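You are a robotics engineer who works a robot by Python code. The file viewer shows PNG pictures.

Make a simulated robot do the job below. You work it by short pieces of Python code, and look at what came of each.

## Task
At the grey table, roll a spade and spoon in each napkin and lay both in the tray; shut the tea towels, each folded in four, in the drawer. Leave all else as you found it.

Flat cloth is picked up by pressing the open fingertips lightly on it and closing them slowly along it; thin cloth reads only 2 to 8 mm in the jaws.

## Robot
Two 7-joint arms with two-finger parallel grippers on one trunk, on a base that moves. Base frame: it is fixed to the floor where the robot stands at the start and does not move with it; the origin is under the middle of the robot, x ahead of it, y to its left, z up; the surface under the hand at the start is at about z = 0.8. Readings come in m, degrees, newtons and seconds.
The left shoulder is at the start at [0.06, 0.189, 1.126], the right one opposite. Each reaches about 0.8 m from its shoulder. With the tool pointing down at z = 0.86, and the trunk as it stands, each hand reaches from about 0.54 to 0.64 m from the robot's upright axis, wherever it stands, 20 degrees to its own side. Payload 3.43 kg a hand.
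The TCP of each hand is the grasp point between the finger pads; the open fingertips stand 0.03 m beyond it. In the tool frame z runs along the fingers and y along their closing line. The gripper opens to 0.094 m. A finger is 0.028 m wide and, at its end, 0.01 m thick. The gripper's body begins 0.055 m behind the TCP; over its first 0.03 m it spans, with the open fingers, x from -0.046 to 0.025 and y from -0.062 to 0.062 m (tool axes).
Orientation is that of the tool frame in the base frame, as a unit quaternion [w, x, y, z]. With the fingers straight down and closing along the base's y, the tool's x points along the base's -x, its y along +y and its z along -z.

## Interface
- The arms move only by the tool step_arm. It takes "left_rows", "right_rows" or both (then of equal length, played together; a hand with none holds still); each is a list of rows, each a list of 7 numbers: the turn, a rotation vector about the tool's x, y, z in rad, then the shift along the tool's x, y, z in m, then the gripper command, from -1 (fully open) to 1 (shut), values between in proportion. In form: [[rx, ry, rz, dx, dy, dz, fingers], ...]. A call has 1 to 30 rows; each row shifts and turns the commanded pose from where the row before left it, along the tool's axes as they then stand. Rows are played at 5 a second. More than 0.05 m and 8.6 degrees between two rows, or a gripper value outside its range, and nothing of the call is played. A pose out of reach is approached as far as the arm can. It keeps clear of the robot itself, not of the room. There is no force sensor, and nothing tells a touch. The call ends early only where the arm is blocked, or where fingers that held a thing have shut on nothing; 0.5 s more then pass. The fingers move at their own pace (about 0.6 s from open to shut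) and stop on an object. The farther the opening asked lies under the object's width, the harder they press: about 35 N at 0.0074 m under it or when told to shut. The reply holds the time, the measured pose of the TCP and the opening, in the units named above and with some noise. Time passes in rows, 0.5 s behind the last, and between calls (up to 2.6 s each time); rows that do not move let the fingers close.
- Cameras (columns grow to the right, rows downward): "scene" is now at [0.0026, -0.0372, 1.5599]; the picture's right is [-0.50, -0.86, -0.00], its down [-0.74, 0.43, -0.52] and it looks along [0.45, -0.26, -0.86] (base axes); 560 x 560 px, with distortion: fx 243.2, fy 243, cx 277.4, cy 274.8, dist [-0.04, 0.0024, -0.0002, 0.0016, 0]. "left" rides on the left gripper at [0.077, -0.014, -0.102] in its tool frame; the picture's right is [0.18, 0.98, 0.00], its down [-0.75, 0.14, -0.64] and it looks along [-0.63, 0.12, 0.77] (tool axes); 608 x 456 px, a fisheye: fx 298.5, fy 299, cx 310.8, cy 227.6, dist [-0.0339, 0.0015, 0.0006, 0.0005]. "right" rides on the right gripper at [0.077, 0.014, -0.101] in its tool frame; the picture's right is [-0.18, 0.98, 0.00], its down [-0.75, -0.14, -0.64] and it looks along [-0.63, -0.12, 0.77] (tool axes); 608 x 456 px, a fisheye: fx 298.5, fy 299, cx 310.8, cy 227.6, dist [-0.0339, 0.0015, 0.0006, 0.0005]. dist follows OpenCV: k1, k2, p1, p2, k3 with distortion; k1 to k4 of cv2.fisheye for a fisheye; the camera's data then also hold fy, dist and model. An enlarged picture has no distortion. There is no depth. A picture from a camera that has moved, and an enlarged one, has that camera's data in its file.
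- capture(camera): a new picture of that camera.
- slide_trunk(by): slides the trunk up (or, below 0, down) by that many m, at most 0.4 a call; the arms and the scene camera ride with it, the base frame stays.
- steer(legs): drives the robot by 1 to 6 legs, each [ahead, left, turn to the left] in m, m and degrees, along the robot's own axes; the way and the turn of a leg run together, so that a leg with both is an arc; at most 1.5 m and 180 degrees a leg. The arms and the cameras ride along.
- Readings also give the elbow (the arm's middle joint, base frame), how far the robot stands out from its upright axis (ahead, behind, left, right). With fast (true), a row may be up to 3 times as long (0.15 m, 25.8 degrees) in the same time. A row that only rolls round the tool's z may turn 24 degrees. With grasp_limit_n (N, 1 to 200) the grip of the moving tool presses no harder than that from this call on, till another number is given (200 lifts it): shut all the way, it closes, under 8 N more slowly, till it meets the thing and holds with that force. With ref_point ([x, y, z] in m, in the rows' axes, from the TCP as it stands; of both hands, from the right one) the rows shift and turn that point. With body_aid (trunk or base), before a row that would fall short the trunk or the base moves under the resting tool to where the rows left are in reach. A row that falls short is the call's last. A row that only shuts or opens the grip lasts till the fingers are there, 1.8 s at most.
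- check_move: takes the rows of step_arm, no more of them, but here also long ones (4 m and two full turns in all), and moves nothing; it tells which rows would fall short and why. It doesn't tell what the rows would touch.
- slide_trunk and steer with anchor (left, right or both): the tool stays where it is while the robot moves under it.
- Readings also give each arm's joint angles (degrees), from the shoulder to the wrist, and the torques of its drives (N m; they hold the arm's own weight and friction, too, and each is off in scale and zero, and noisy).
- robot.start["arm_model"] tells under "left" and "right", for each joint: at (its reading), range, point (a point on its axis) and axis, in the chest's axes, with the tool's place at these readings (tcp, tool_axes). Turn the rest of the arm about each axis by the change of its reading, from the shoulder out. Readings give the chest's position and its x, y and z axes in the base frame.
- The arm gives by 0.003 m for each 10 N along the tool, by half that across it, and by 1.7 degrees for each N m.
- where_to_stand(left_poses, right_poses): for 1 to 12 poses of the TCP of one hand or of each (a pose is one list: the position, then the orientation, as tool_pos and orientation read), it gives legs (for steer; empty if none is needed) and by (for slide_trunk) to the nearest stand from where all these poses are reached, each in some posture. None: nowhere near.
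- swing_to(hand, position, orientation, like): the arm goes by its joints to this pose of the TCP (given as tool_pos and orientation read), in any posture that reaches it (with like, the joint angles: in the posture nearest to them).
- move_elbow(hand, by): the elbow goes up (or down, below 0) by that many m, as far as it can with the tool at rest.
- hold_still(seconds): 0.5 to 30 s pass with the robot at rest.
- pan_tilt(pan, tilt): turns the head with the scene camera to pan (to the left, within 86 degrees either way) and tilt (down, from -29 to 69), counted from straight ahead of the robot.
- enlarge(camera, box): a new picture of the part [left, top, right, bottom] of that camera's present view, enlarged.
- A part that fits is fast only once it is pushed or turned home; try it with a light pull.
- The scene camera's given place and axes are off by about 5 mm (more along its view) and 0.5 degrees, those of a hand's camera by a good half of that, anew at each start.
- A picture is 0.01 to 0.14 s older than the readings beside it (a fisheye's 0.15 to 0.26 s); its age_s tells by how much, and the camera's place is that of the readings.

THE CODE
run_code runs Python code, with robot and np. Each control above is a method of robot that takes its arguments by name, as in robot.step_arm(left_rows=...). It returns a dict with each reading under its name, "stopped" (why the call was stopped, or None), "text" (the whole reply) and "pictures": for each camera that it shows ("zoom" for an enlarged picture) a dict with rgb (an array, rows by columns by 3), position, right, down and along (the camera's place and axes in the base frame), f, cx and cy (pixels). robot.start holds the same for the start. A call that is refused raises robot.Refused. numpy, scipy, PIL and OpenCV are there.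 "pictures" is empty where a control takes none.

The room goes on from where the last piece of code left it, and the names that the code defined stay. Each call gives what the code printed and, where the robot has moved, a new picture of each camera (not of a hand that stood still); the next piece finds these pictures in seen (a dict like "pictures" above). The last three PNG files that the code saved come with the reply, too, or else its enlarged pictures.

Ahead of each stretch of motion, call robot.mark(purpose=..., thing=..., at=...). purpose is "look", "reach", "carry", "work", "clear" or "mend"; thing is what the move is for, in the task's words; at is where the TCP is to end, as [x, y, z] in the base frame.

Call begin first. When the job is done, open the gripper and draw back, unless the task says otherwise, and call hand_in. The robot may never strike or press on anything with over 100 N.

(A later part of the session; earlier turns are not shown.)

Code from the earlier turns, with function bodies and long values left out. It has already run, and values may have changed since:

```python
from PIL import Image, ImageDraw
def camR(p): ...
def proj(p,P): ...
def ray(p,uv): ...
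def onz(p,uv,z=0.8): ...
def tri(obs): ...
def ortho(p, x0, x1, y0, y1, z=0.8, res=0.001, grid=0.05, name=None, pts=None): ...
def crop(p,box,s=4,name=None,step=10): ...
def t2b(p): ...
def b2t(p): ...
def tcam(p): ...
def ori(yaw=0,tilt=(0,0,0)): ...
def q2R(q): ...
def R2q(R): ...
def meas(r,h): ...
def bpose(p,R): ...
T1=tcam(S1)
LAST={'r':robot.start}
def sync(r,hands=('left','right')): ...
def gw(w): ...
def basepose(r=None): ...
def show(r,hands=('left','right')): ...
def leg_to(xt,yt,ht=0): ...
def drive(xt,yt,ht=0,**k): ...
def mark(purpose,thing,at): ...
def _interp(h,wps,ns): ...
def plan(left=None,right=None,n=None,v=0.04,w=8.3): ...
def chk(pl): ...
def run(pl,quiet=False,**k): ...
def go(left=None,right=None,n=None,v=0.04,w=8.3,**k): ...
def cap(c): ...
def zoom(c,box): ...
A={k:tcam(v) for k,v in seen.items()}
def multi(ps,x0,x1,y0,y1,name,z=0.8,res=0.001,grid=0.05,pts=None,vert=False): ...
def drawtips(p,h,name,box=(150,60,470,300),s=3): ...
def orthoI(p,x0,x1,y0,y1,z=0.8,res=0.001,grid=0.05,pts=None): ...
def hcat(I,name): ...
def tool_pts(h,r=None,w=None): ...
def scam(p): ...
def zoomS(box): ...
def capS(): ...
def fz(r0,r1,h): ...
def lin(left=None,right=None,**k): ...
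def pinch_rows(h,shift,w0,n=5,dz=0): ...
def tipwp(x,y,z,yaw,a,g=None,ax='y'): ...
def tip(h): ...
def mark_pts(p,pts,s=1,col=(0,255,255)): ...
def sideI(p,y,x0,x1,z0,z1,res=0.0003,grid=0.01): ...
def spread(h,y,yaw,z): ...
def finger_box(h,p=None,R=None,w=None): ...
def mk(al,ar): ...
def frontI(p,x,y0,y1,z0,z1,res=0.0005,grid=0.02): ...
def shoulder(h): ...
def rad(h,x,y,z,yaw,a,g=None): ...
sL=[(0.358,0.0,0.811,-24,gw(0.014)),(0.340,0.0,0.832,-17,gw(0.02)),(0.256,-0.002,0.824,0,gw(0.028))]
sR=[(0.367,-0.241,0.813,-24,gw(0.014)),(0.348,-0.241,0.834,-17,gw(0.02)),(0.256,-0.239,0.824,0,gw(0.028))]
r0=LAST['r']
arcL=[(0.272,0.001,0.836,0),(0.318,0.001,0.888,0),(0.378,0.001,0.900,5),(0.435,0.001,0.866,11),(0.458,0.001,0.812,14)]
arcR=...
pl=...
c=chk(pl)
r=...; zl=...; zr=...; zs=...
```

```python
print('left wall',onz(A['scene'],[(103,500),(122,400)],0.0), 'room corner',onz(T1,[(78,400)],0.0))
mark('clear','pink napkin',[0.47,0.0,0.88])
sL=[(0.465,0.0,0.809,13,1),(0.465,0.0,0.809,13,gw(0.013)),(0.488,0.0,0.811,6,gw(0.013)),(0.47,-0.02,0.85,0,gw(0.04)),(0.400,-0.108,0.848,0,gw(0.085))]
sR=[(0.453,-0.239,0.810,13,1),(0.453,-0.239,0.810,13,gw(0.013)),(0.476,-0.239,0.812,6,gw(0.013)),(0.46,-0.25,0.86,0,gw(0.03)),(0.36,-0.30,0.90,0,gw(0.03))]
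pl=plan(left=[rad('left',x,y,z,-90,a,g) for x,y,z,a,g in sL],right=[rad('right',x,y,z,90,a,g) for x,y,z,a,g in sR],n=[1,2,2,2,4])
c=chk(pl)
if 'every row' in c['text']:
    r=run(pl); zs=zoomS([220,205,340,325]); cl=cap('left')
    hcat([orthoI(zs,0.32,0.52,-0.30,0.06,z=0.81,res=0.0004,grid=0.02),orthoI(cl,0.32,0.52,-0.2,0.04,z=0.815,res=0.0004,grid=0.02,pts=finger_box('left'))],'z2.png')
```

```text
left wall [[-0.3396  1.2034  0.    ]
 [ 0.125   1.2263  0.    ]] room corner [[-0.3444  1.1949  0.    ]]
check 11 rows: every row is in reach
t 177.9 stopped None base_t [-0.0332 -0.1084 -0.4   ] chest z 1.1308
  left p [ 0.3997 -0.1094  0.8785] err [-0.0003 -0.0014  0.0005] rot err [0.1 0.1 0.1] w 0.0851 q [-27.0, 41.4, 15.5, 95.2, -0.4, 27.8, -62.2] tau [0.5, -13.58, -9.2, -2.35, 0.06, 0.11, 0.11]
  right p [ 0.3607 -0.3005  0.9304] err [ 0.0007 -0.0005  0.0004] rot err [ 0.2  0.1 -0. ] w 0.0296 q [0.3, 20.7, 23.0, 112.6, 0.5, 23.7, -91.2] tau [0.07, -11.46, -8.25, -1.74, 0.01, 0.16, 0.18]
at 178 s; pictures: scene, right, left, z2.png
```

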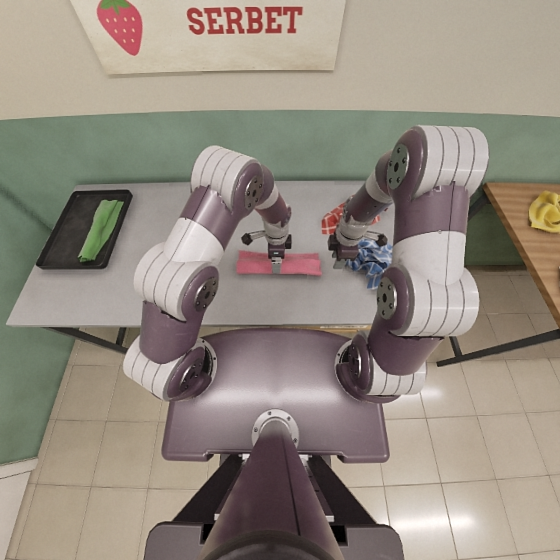

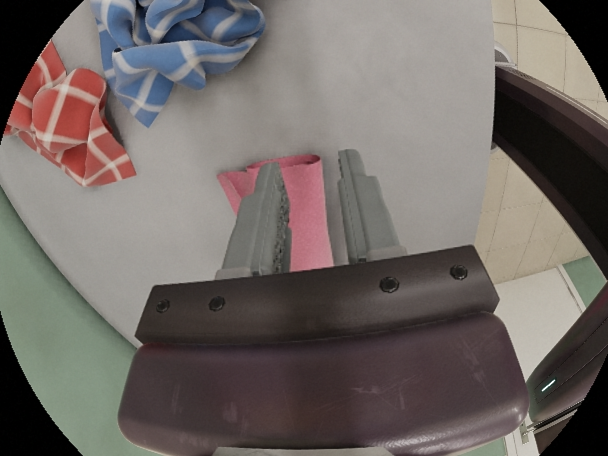

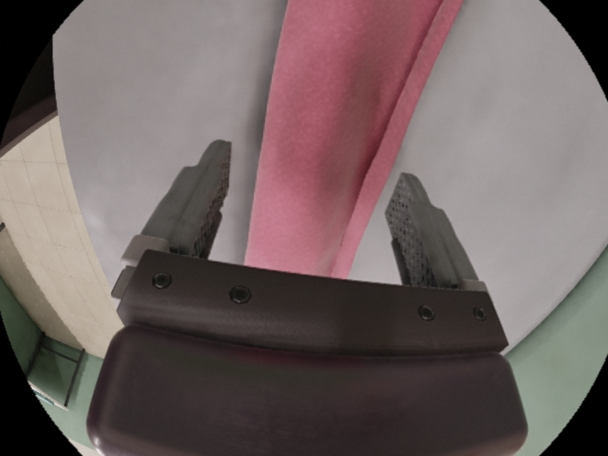

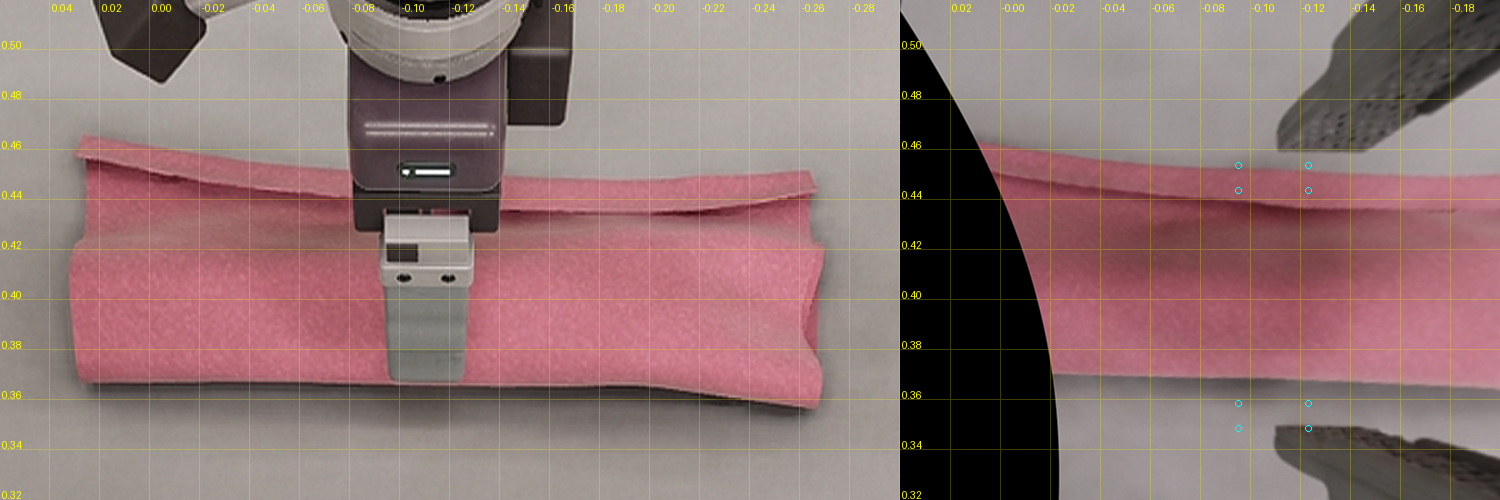

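```python
mark('reach','pink roll',[0.394,-0.11,0.835])
r=go(left=[([0.394,-0.109,0.865],None,gw(0.062)),([0.3935,-0.109,0.835],None,gw(0.062))],n=[2,3])
r=run(lin(left=[(None,None,gw(w)) for w in (0.05,0.04,0.03)]+[(None,None,1)]),grasp_limit_n=20)
if r['left_gripper_width']>0.02:
    mark('carry','pink roll',[0.47,0.07,0.92])
    pl=plan(left=[([0.405,-0.10,0.885],ori(-86),1),([0.47,0.10,0.925],ori(0),1)],n=[3,0])
    c=chk(pl)
    if 'every row' in c['text']: r=run(pl); zs=zoomS([170,170,310,310])
```

```text
t 179.3 stopped None base_t [-0.0332 -0.1084 -0.4   ] chest z 1.1306
  left p [ 0.3934 -0.1107  0.8351] err [-0.0001 -0.0017  0.0001] rot err [ 0.2 -0.   0.1] w 0.0619 q [-27.5, 46.5, 17.9, 93.0, -0.4, 22.6, -61.7] tau [0.52, -13.59, -8.9, -1.96, -0.06, 0.0, 0.16]
t 181.8 stopped None base_t [-0.0332 -0.1084 -0.4   ] chest z 1.1306
  left p [ 0.3935 -0.1103  0.8357] err [ 0.     -0.0013  0.0007] rot err [ 0.2 -0.  -0. ] w 0.0251 q [-27.4, 46.4, 17.9, 93.1, -0.3, 22.6, -61.9] tau [1.12, -12.65, -9.1, -2.36, -0.03, 0.1, 0.09]
check 14 rows: every row is in reach
t 185.0 stopped None base_t [-0.0332 -0.1084 -0.4   ] chest z 1.1307
  left p [0.4697 0.0995 0.9251] err [-0.0003 -0.0005  0.0001] rot err [ 0.1 -0.   0.2] w 0.0251 q [2.8, 39.0, 12.9, 90.6, -0.2, 37.4, -2.0] tau [0.2, -13.6, -10.4, -3.84, -0.08, 0.08, 0.17]
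at 185 s; pictures: scene, left, 271_zoom.png
```

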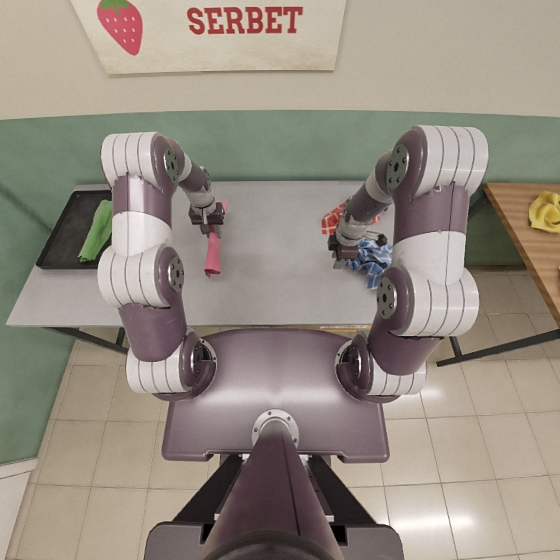

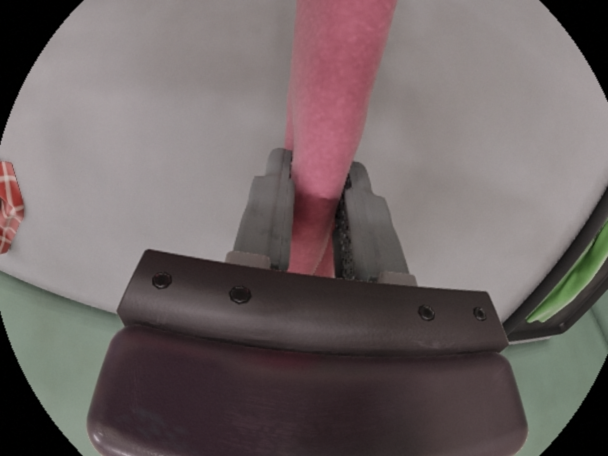

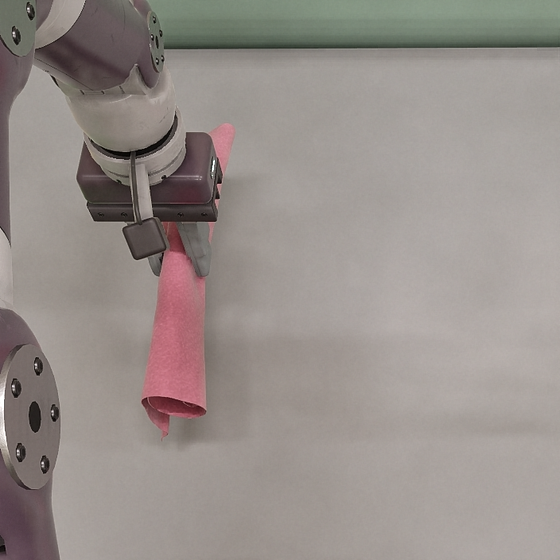

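```python
mark('carry','pink roll',[0.568,0.675,0.925])
r=drive(0.065,0.468,0)
zs=zoomS([170,170,310,310]); cl=cap('left')
hcat([zs['rgb'],orthoI(cl,0.36,0.72,0.48,0.84,z=0.805,res=0.00065,grid=0.02)],'z1.png')
```

```text
t 204.0 stopped None base_t [0.0681 0.4817 0.5   ] chest z 1.1305
  left p [0.5628 0.6981 0.9247] err [0. 0. 0.] rot err [0. 0. 0.] w 0.0251 q [2.8, 39.0, 12.9, 90.7, -0.2, 37.3, -2.1] tau [0.56, -14.22, -10.14, -3.38, 0.01, 0.08, 0.12]
  right p [0.461  0.2965 0.9303] err [0. 0. 0.] rot err [0. 0. 0.] w 0.0296 q [0.3, 20.7, 23.0, 112.6, 0.5, 23.7, -91.1] tau [0.5, -11.82, -7.66, -1.54, 0.02, 0.06, 0.16]
at 204 s; pictures: scene, right, left, z1.png
```

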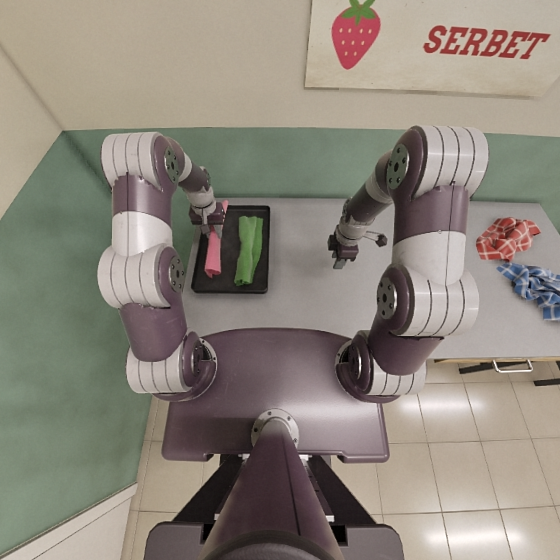

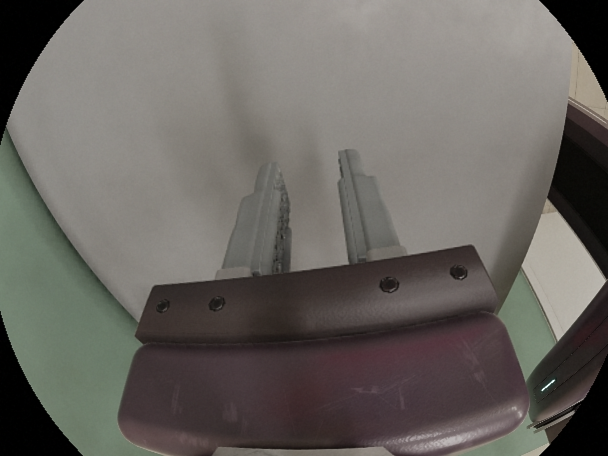

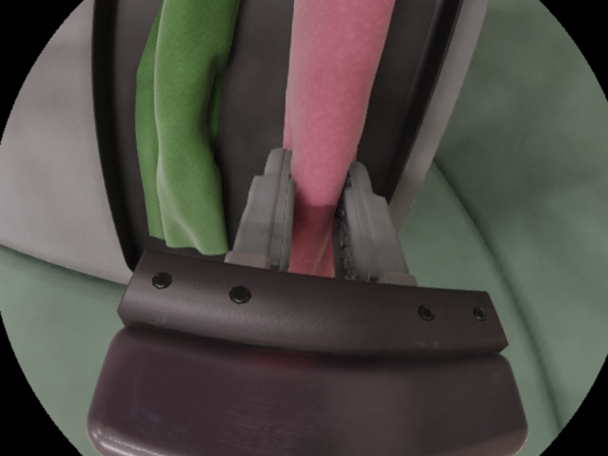

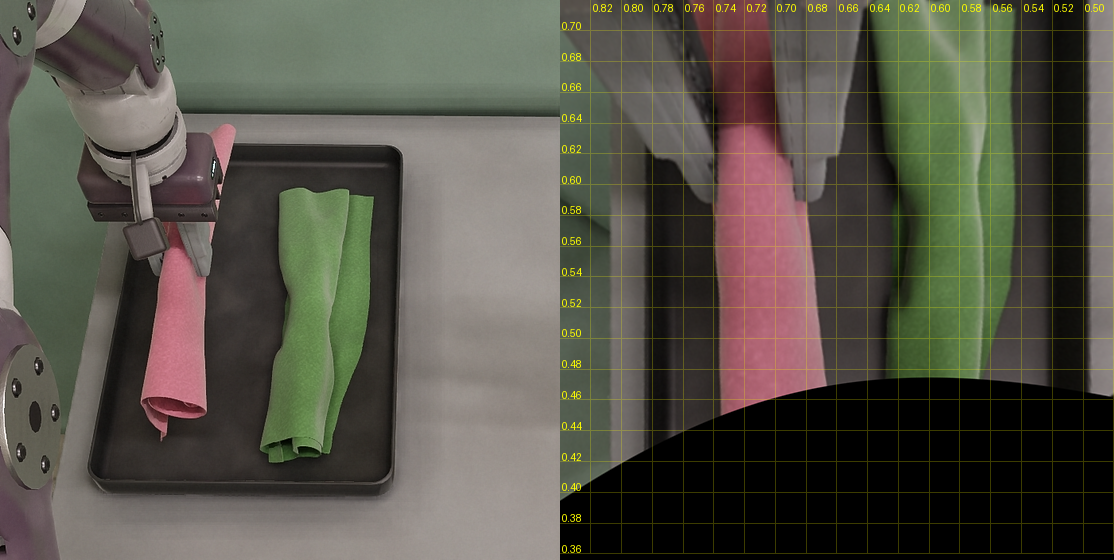

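```python
seq=[(0.668,0.862,-14),(0.672,0.841,-16),(0.694,0.824,-12),(0.713,0.812,-4),(0.719,0.8085,0)]
pl=plan(left=[tipwp(0.568,y,z,0,a,1,ax='x') for y,z,a in seq],n=[3,2,2,2,2])
c=chk(pl)
if 'every row' in c['text']:
    mark('carry','pink roll',[0.568,0.719,0.8385])
    r=run(pl); zs=zoomS([180,190,290,300])
```

```text
check 11 rows: every row is in reach
t 207.2 stopped None base_t [0.068  0.4815 0.5   ] chest z 1.1308
  left p [0.5679 0.7173 0.8406] err [-0.0001 -0.0017  0.0021] rot err [ 0.   0.1 -0.3] w 0.0251 q [5.4, 50.5, 15.6, 84.1, -0.1, 29.8, -6.2] tau [0.63, -12.59, -8.58, -2.56, -0.23, 0.18, 0.15]
at 207 s; pictures: scene, left, 279_zoom.png
```

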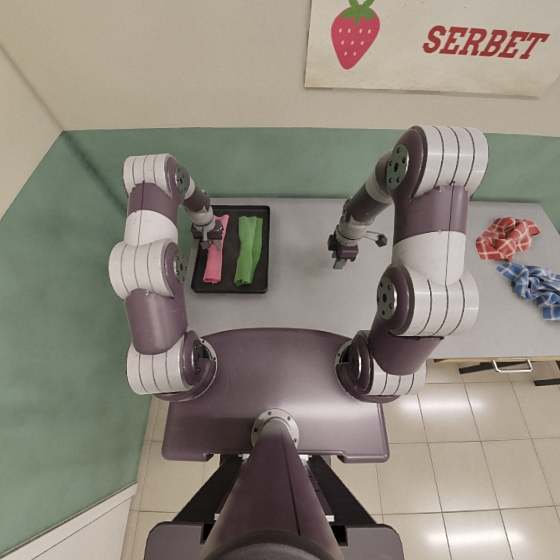

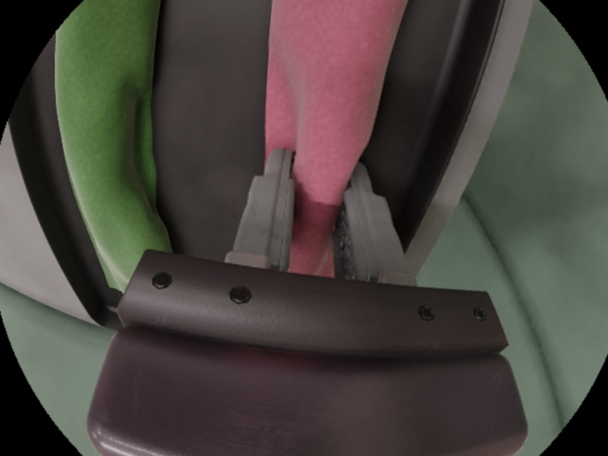

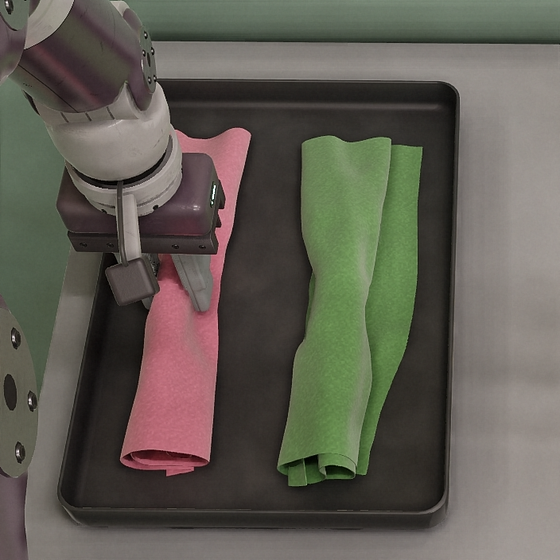

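```python
mark('clear','pink roll',[0.566,0.70,0.88])
r=go(left=[([0.568,0.718,0.840],None,gw(0.044)),([0.567,0.714,0.88],None,gw(0.05)),([0.562,0.60,0.878],ori(0),gw(0.056))],n=[2,3,4],grasp_limit_n=200)
zs=zoomS([180,190,290,300]); cl=cap('left')
hcat([orthoI(zs,0.37,0.80,0.50,0.80,z=0.808,res=0.0005,grid=0.02),orthoI(cl,0.37,0.80,0.49,0.70,z=0.808,res=0.0005,grid=0.02,pts=finger_box('left'))],'z1.png')
```

```text
t 209.7 stopped None base_t [0.068  0.4815 0.5   ] chest z 1.1307
  left p [0.5618 0.5988 0.8787] err [-0.0002 -0.0012  0.0007] rot err [ 0.1  0.3 -0.2] w 0.0562 q [-10.0, 44.7, 15.4, 86.8, -0.1, 33.2, 9.2] tau [1.0, -14.56, -9.79, -2.83, 0.06, 0.01, 0.12]
at 210 s; pictures: scene, left, z1.png
```

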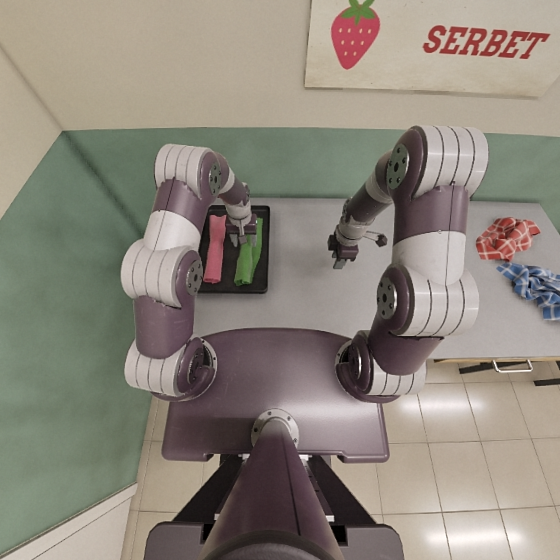

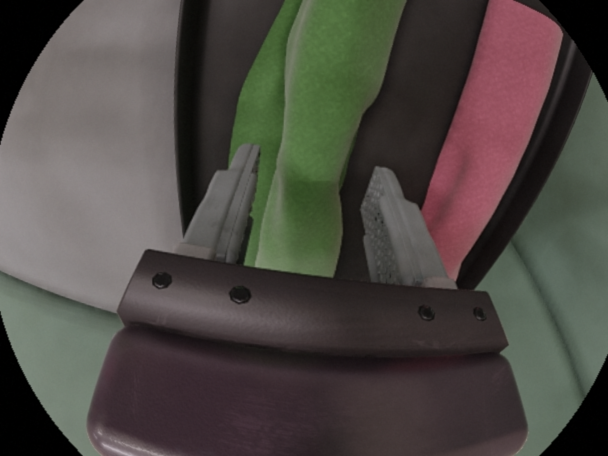

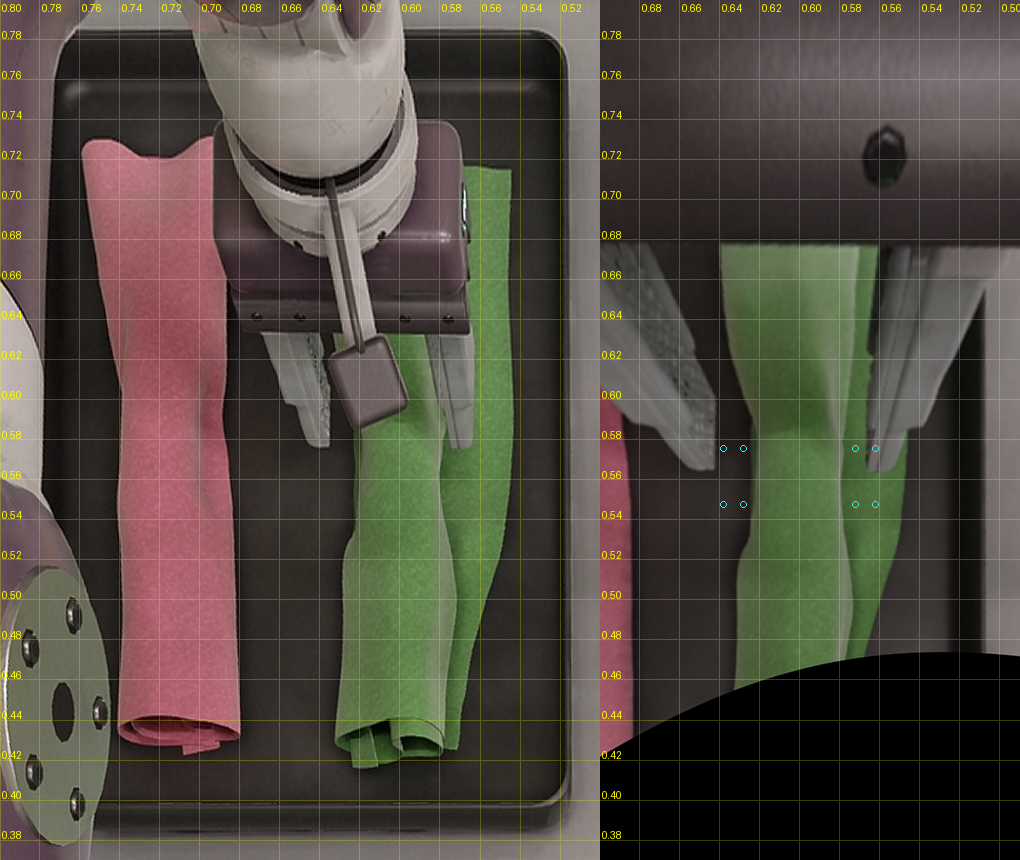

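```python
mark('mend','green roll',[0.561,0.599,0.838])
r=go(left=[([0.561,0.600,0.838],ori(0),gw(0.054))],n=[4])
r=run(lin(left=[(None,None,gw(w)) for w in (0.042,0.03)]+[(None,None,1)]),grasp_limit_n=20)
if 0.02<r['left_gripper_width']<0.034:
    seq=[(0.61,0.85,10),(0.655,0.885,50)]
    pl=plan(left=[tipwp(0.561,y,z,0,a,1,ax='x') for y,z,a in seq],n=[3,5])
    c=chk(pl)
    if 'every row' in c['text']:
        r=run(pl); zs=zoomS([195,190,305,300]); za=zoomS([212,245,262,295]); hcat([zs['rgb'],za['rgb']],'z1.png')
```

```text
t 211.0 stopped None base_t [0.068  0.4815 0.5   ] chest z 1.1307
  left p [0.5605 0.5984 0.8379] err [-0.0005 -0.0016 -0.0001] rot err [ 0.1 -0.  -0.2] w 0.0532 q [-10.0, 49.7, 17.1, 84.4, -0.1, 28.7, 9.4] tau [0.54, -14.77, -9.47, -2.78, -0.01, 0.09, 0.13]
t 213.2 stopped None base_t [0.068  0.4815 0.5   ] chest z 1.1307
  left p [0.56   0.5981 0.8383] err [-0.001  -0.0019  0.0003] rot err [ 0.1 -0.  -0.2] w 0.0255 q [-10.1, 49.5, 17.2, 84.5, -0.3, 28.7, 9.6] tau [0.59, -14.08, -10.09, -2.91, 0.04, 0.14, 0.1]
check 8 rows: left hand would fall short: row 7, 8 (row 7: joint 6 at its end (1 is at the shoulder); short by 0.007 m and 8.0 degrees; another posture of the arm reaches the last pose; with body_aid the robot looks for a place from which the rows are in reach)
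at 213 s; pictures: scene, left
```

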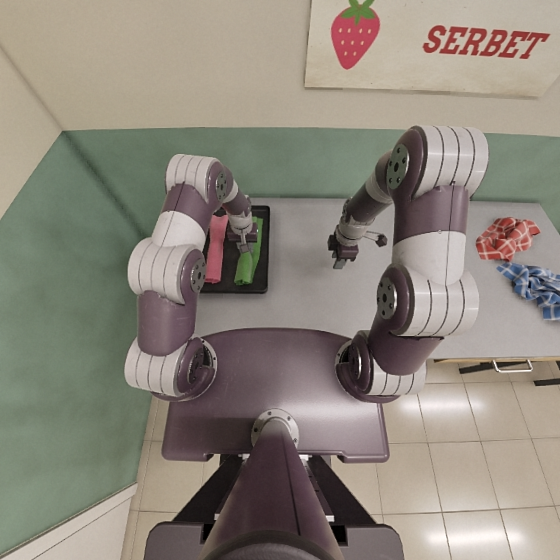

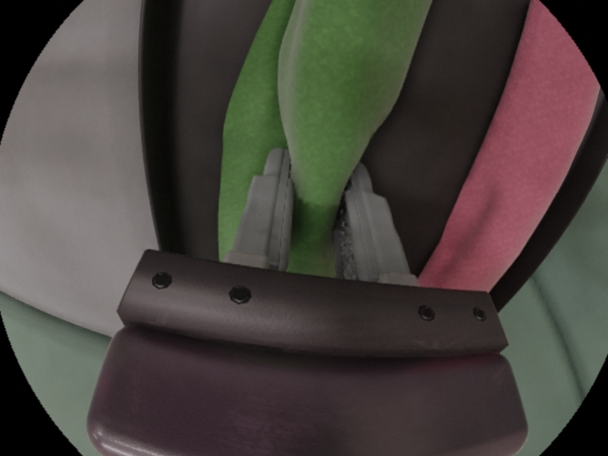

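```python
for am in (42,38,34):
    seq=[(0.61,0.85,10),(0.652,0.88,am)]
    pl=plan(left=[tipwp(0.561,y,z,0,a,1,ax='x') for y,z,a in seq],n=[3,4])
    c=chk(pl)
    if 'every row' in c['text']:
        print(am); r=run(pl); zs=zoomS([195,190,305,300]); za=zoomS([212,240,262,290]); zl=cap('left'); hcat([zs['rgb'],za['rgb']],'z1.png'); break
```

```text
check 7 rows: left hand would fall short: row 7 (row 7: joint 6 at its end (1 is at the shoulder); short by 0.005 m and 7.0 degrees; another posture of the arm reaches the last pose; with body_aid the robot looks for a place from which the rows are in reach)
check 7 rows: left hand would fall short: row 7 (row 7: joint 6 at its end (1 is at the shoulder); short by 0.003 m and 3.0 degrees; another posture of the arm reaches the last pose; with body_aid the robot looks for a place from which the rows are in reach)
check 7 rows: every row is in reach
34
t 215.5 stopped None base_t [0.068  0.4815 0.5   ] chest z 1.1307
  left p [0.5599 0.6343 0.9047] err [-0.0011 -0.0009 -0.0002] rot err [ 0.1  0.1 -0.2] w 0.0258 q [-19.8, 47.8, 15.9, 81.0, -40.3, 55.1, 48.3] tau [0.55, -15.33, -10.14, -3.1, -0.39, 0.72, 0.08]
at 216 s; pictures: scene, left, z1.png
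```

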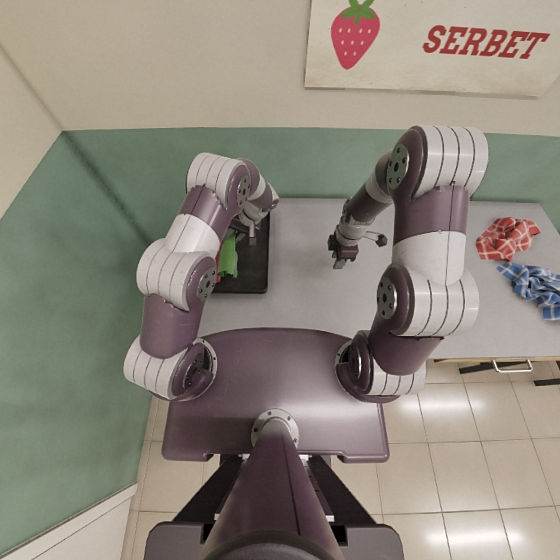

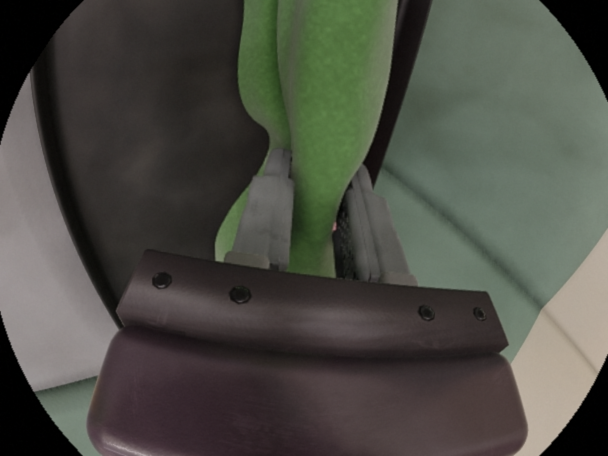

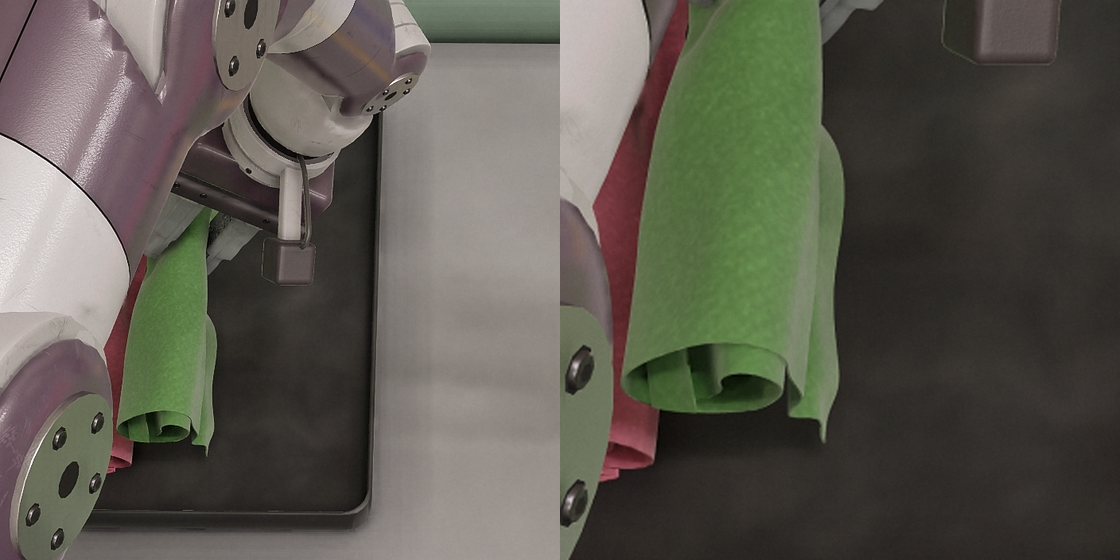

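```python
seq=[(0.655,0.853,35),(0.630,0.836,34),(0.602,0.822,23),(0.582,0.812,8),(0.575,0.8088,0)]
pl=plan(left=[tipwp(0.561,y,z,0,a,1,ax='x') for y,z,a in seq],n=[2,2,2,2,2])
c=chk(pl)
if 'every row' in c['text']:
    mark('mend','green roll',[0.561,0.575,0.839])
    r=run(pl); zs=zoomS([195,190,305,300]); za=zoomS([225,245,275,295]); hcat([zs['rgb'],za['rgb']],'z1.png')
```

```text
check 10 rows: every row is in reach
t 218.1 stopped None base_t [0.068  0.4815 0.5   ] chest z 1.1307
  left p [0.5596 0.5744 0.839 ] err [-0.0014 -0.0006  0.0002] rot err [ 0.2 -0.  -0.2] w 0.0255 q [-13.2, 49.7, 17.6, 83.0, -0.5, 29.7, 12.9] tau [-0.01, -14.06, -9.48, -2.69, -0.01, 0.08, 0.18]
at 218 s; pictures: scene, left, z1.png
```

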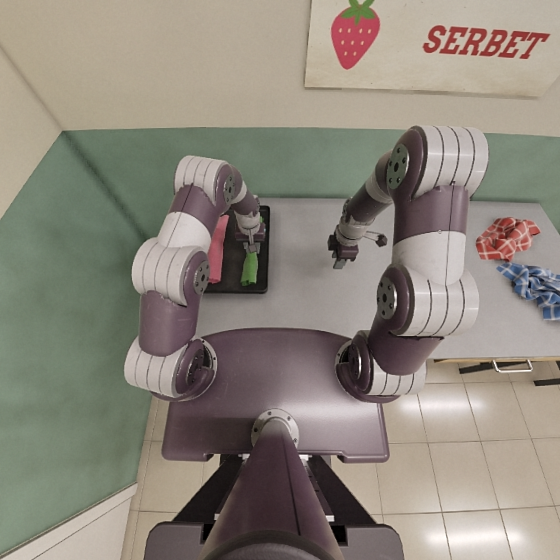

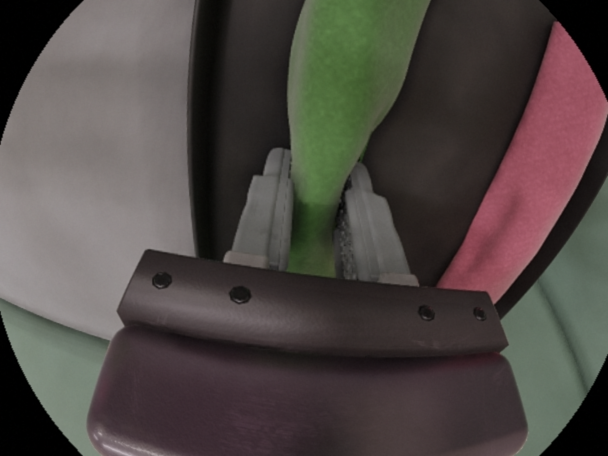

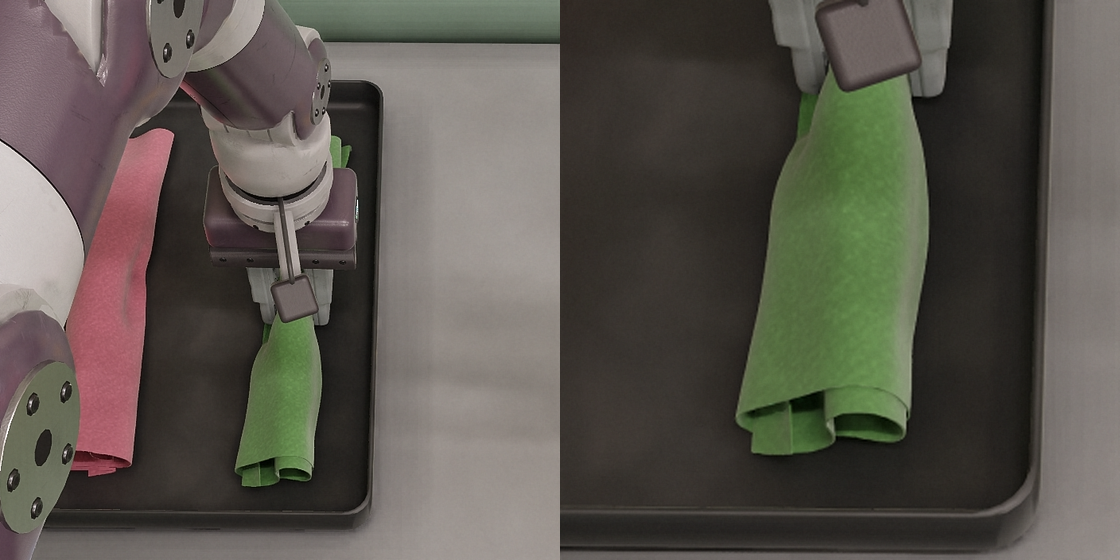

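```python
mark('clear','green roll',[0.46,0.66,0.94])
r=go(left=[(None,None,gw(0.042)),([0.558,0.578,0.885],None,gw(0.046)),([0.44,0.69,0.94],ori(-30),gw(0.04))],n=[2,3,4],grasp_limit_n=200)
zs=zoomS([185,190,295,300]); zt=zoomS([460,205,560,330])
hcat([zs['rgb'],zt['rgb']],'z1.png')
hcat([orthoI(zs,0.37,0.80,0.50,0.80,z=0.808,res=0.0005,grid=0.02)],'z2.png')
```

```text
t 220.9 stopped None base_t [0.068  0.4815 0.5   ] chest z 1.1332
  left p [0.4387 0.689  0.9404] err [-0.0013 -0.001   0.0004] rot err [-0.1  0.1 -0.2] w 0.0414 q [2.8, 18.6, 21.6, 117.3, 0.2, 22.5, -34.0] tau [0.74, -8.77, -8.17, -2.35, -0.03, 0.15, 0.15]
at 221 s; pictures: scene, left, z1.png, z2.png
```

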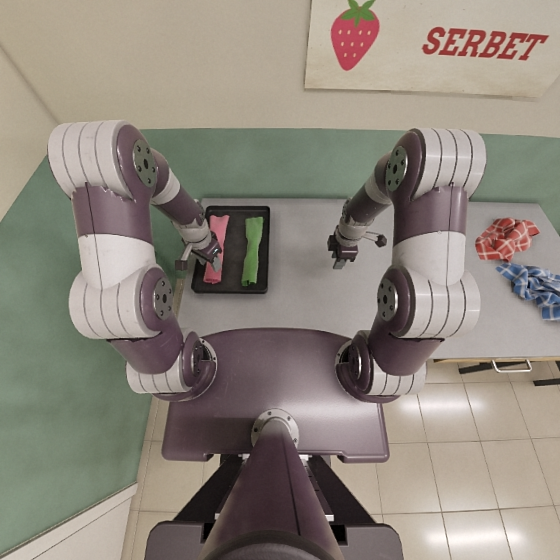

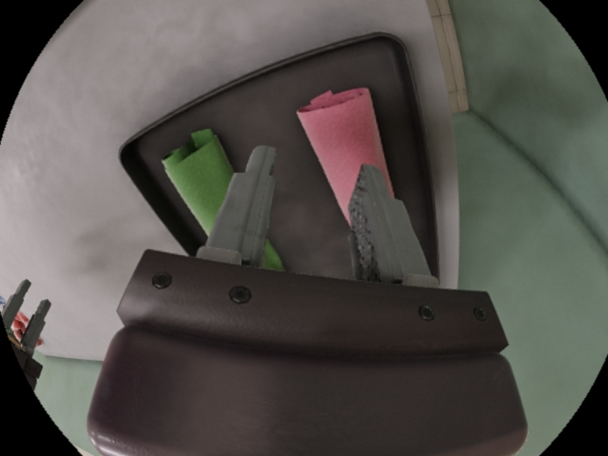

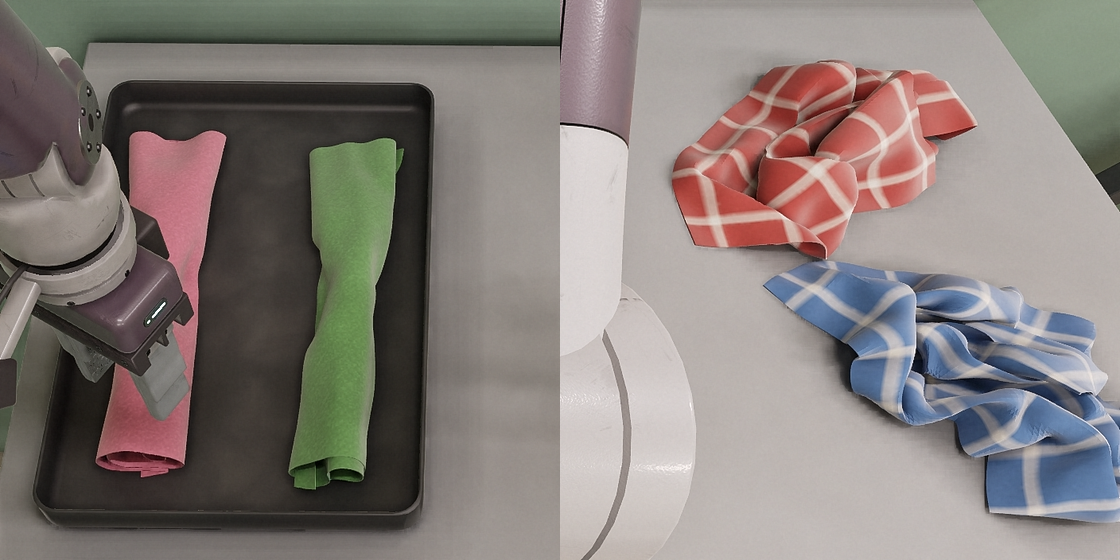

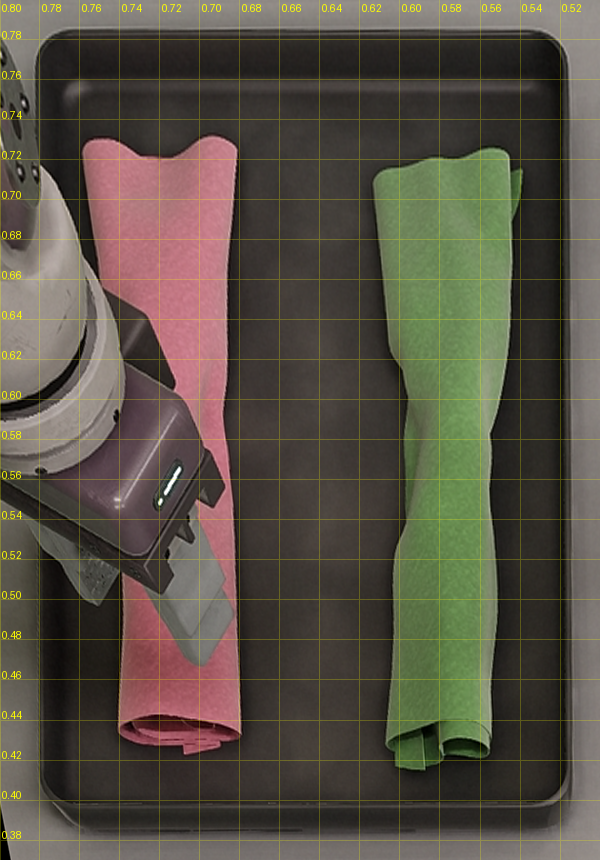

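```python
mark('reach','tea towels',[0.39,-0.50,0.93])
r=drive(0.02,-0.32,0)
zs=zoomS([245,165,385,305]); cr=cap('right'); cl=cap('left')
Image.fromarray(zs['rgb']).resize((1120,1120),Image.BICUBIC).save('z1.png')
```

```text
t 225.5 stopped None base_t [ 0.028  -0.3165  1.6   ] chest z 1.1335
  left p [ 0.3996 -0.1038  0.9402] err [0. 0. 0.] rot err [0. 0. 0.] w 0.0414 q [2.9, 18.7, 21.6, 117.3, 0.1, 22.5, -33.7] tau [0.59, -8.84, -7.99, -2.44, -0.06, 0.13, 0.19]
  right p [ 0.4266 -0.4975  0.9304] err [0. 0. 0.] rot err [0. 0. 0.] w 0.0296 q [0.3, 19.7, 25.7, 110.8, 0.5, 23.8, -91.2] tau [0.37, -10.65, -8.09, -2.05, 0.11, 0.13, 0.09]
at 226 s; pictures: scene, right, left, z1.png
```

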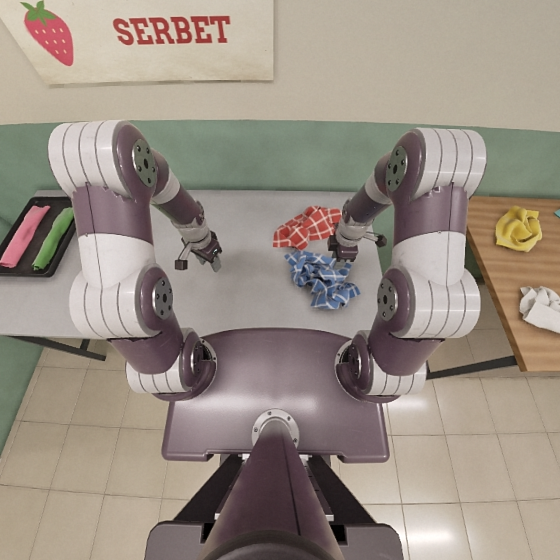

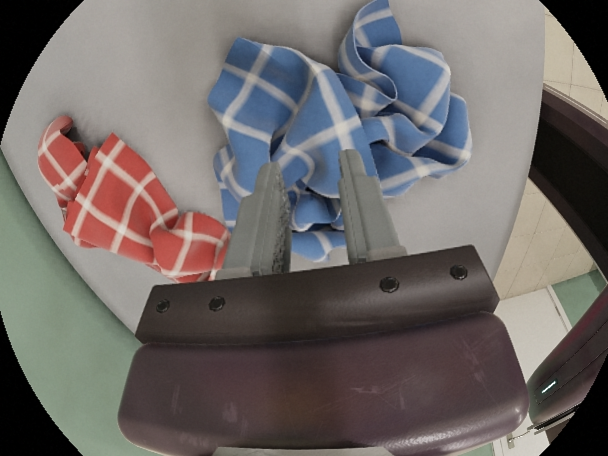

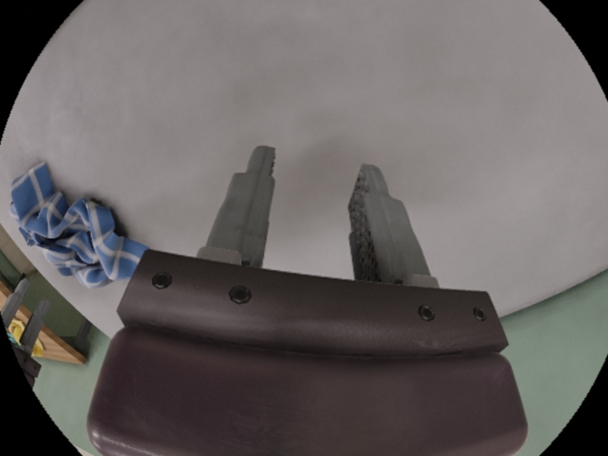

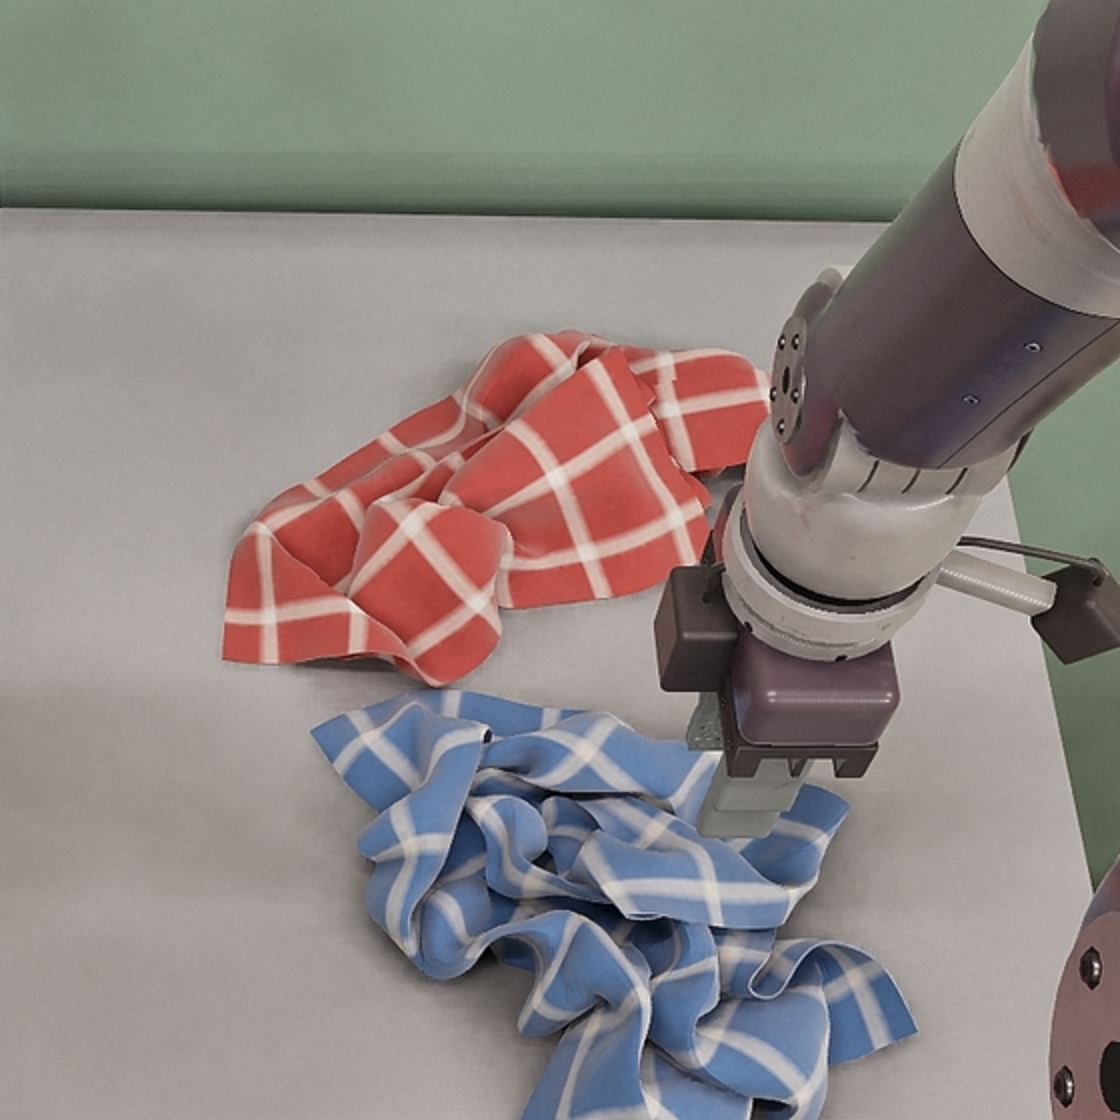

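```python
zb=zoomS([278,235,368,325]); zbr=zoom('right',[190,0,490,300])
hcat([Image.fromarray(zb['rgb']).resize((1000,1000),Image.BICUBIC),Image.fromarray(zbr['rgb']).resize((1000,1000),Image.BICUBIC)],'z1.png')
hcat([orthoI(zb,0.24,0.56,-0.62,-0.28,z=0.805,res=0.0004,grid=0.02),orthoI(cr,0.24,0.56,-0.62,-0.28,z=0.799,res=0.0004,grid=0.02)],'z2.png')
```

```text
at 226 s; pictures: z1.png, z2.png
```

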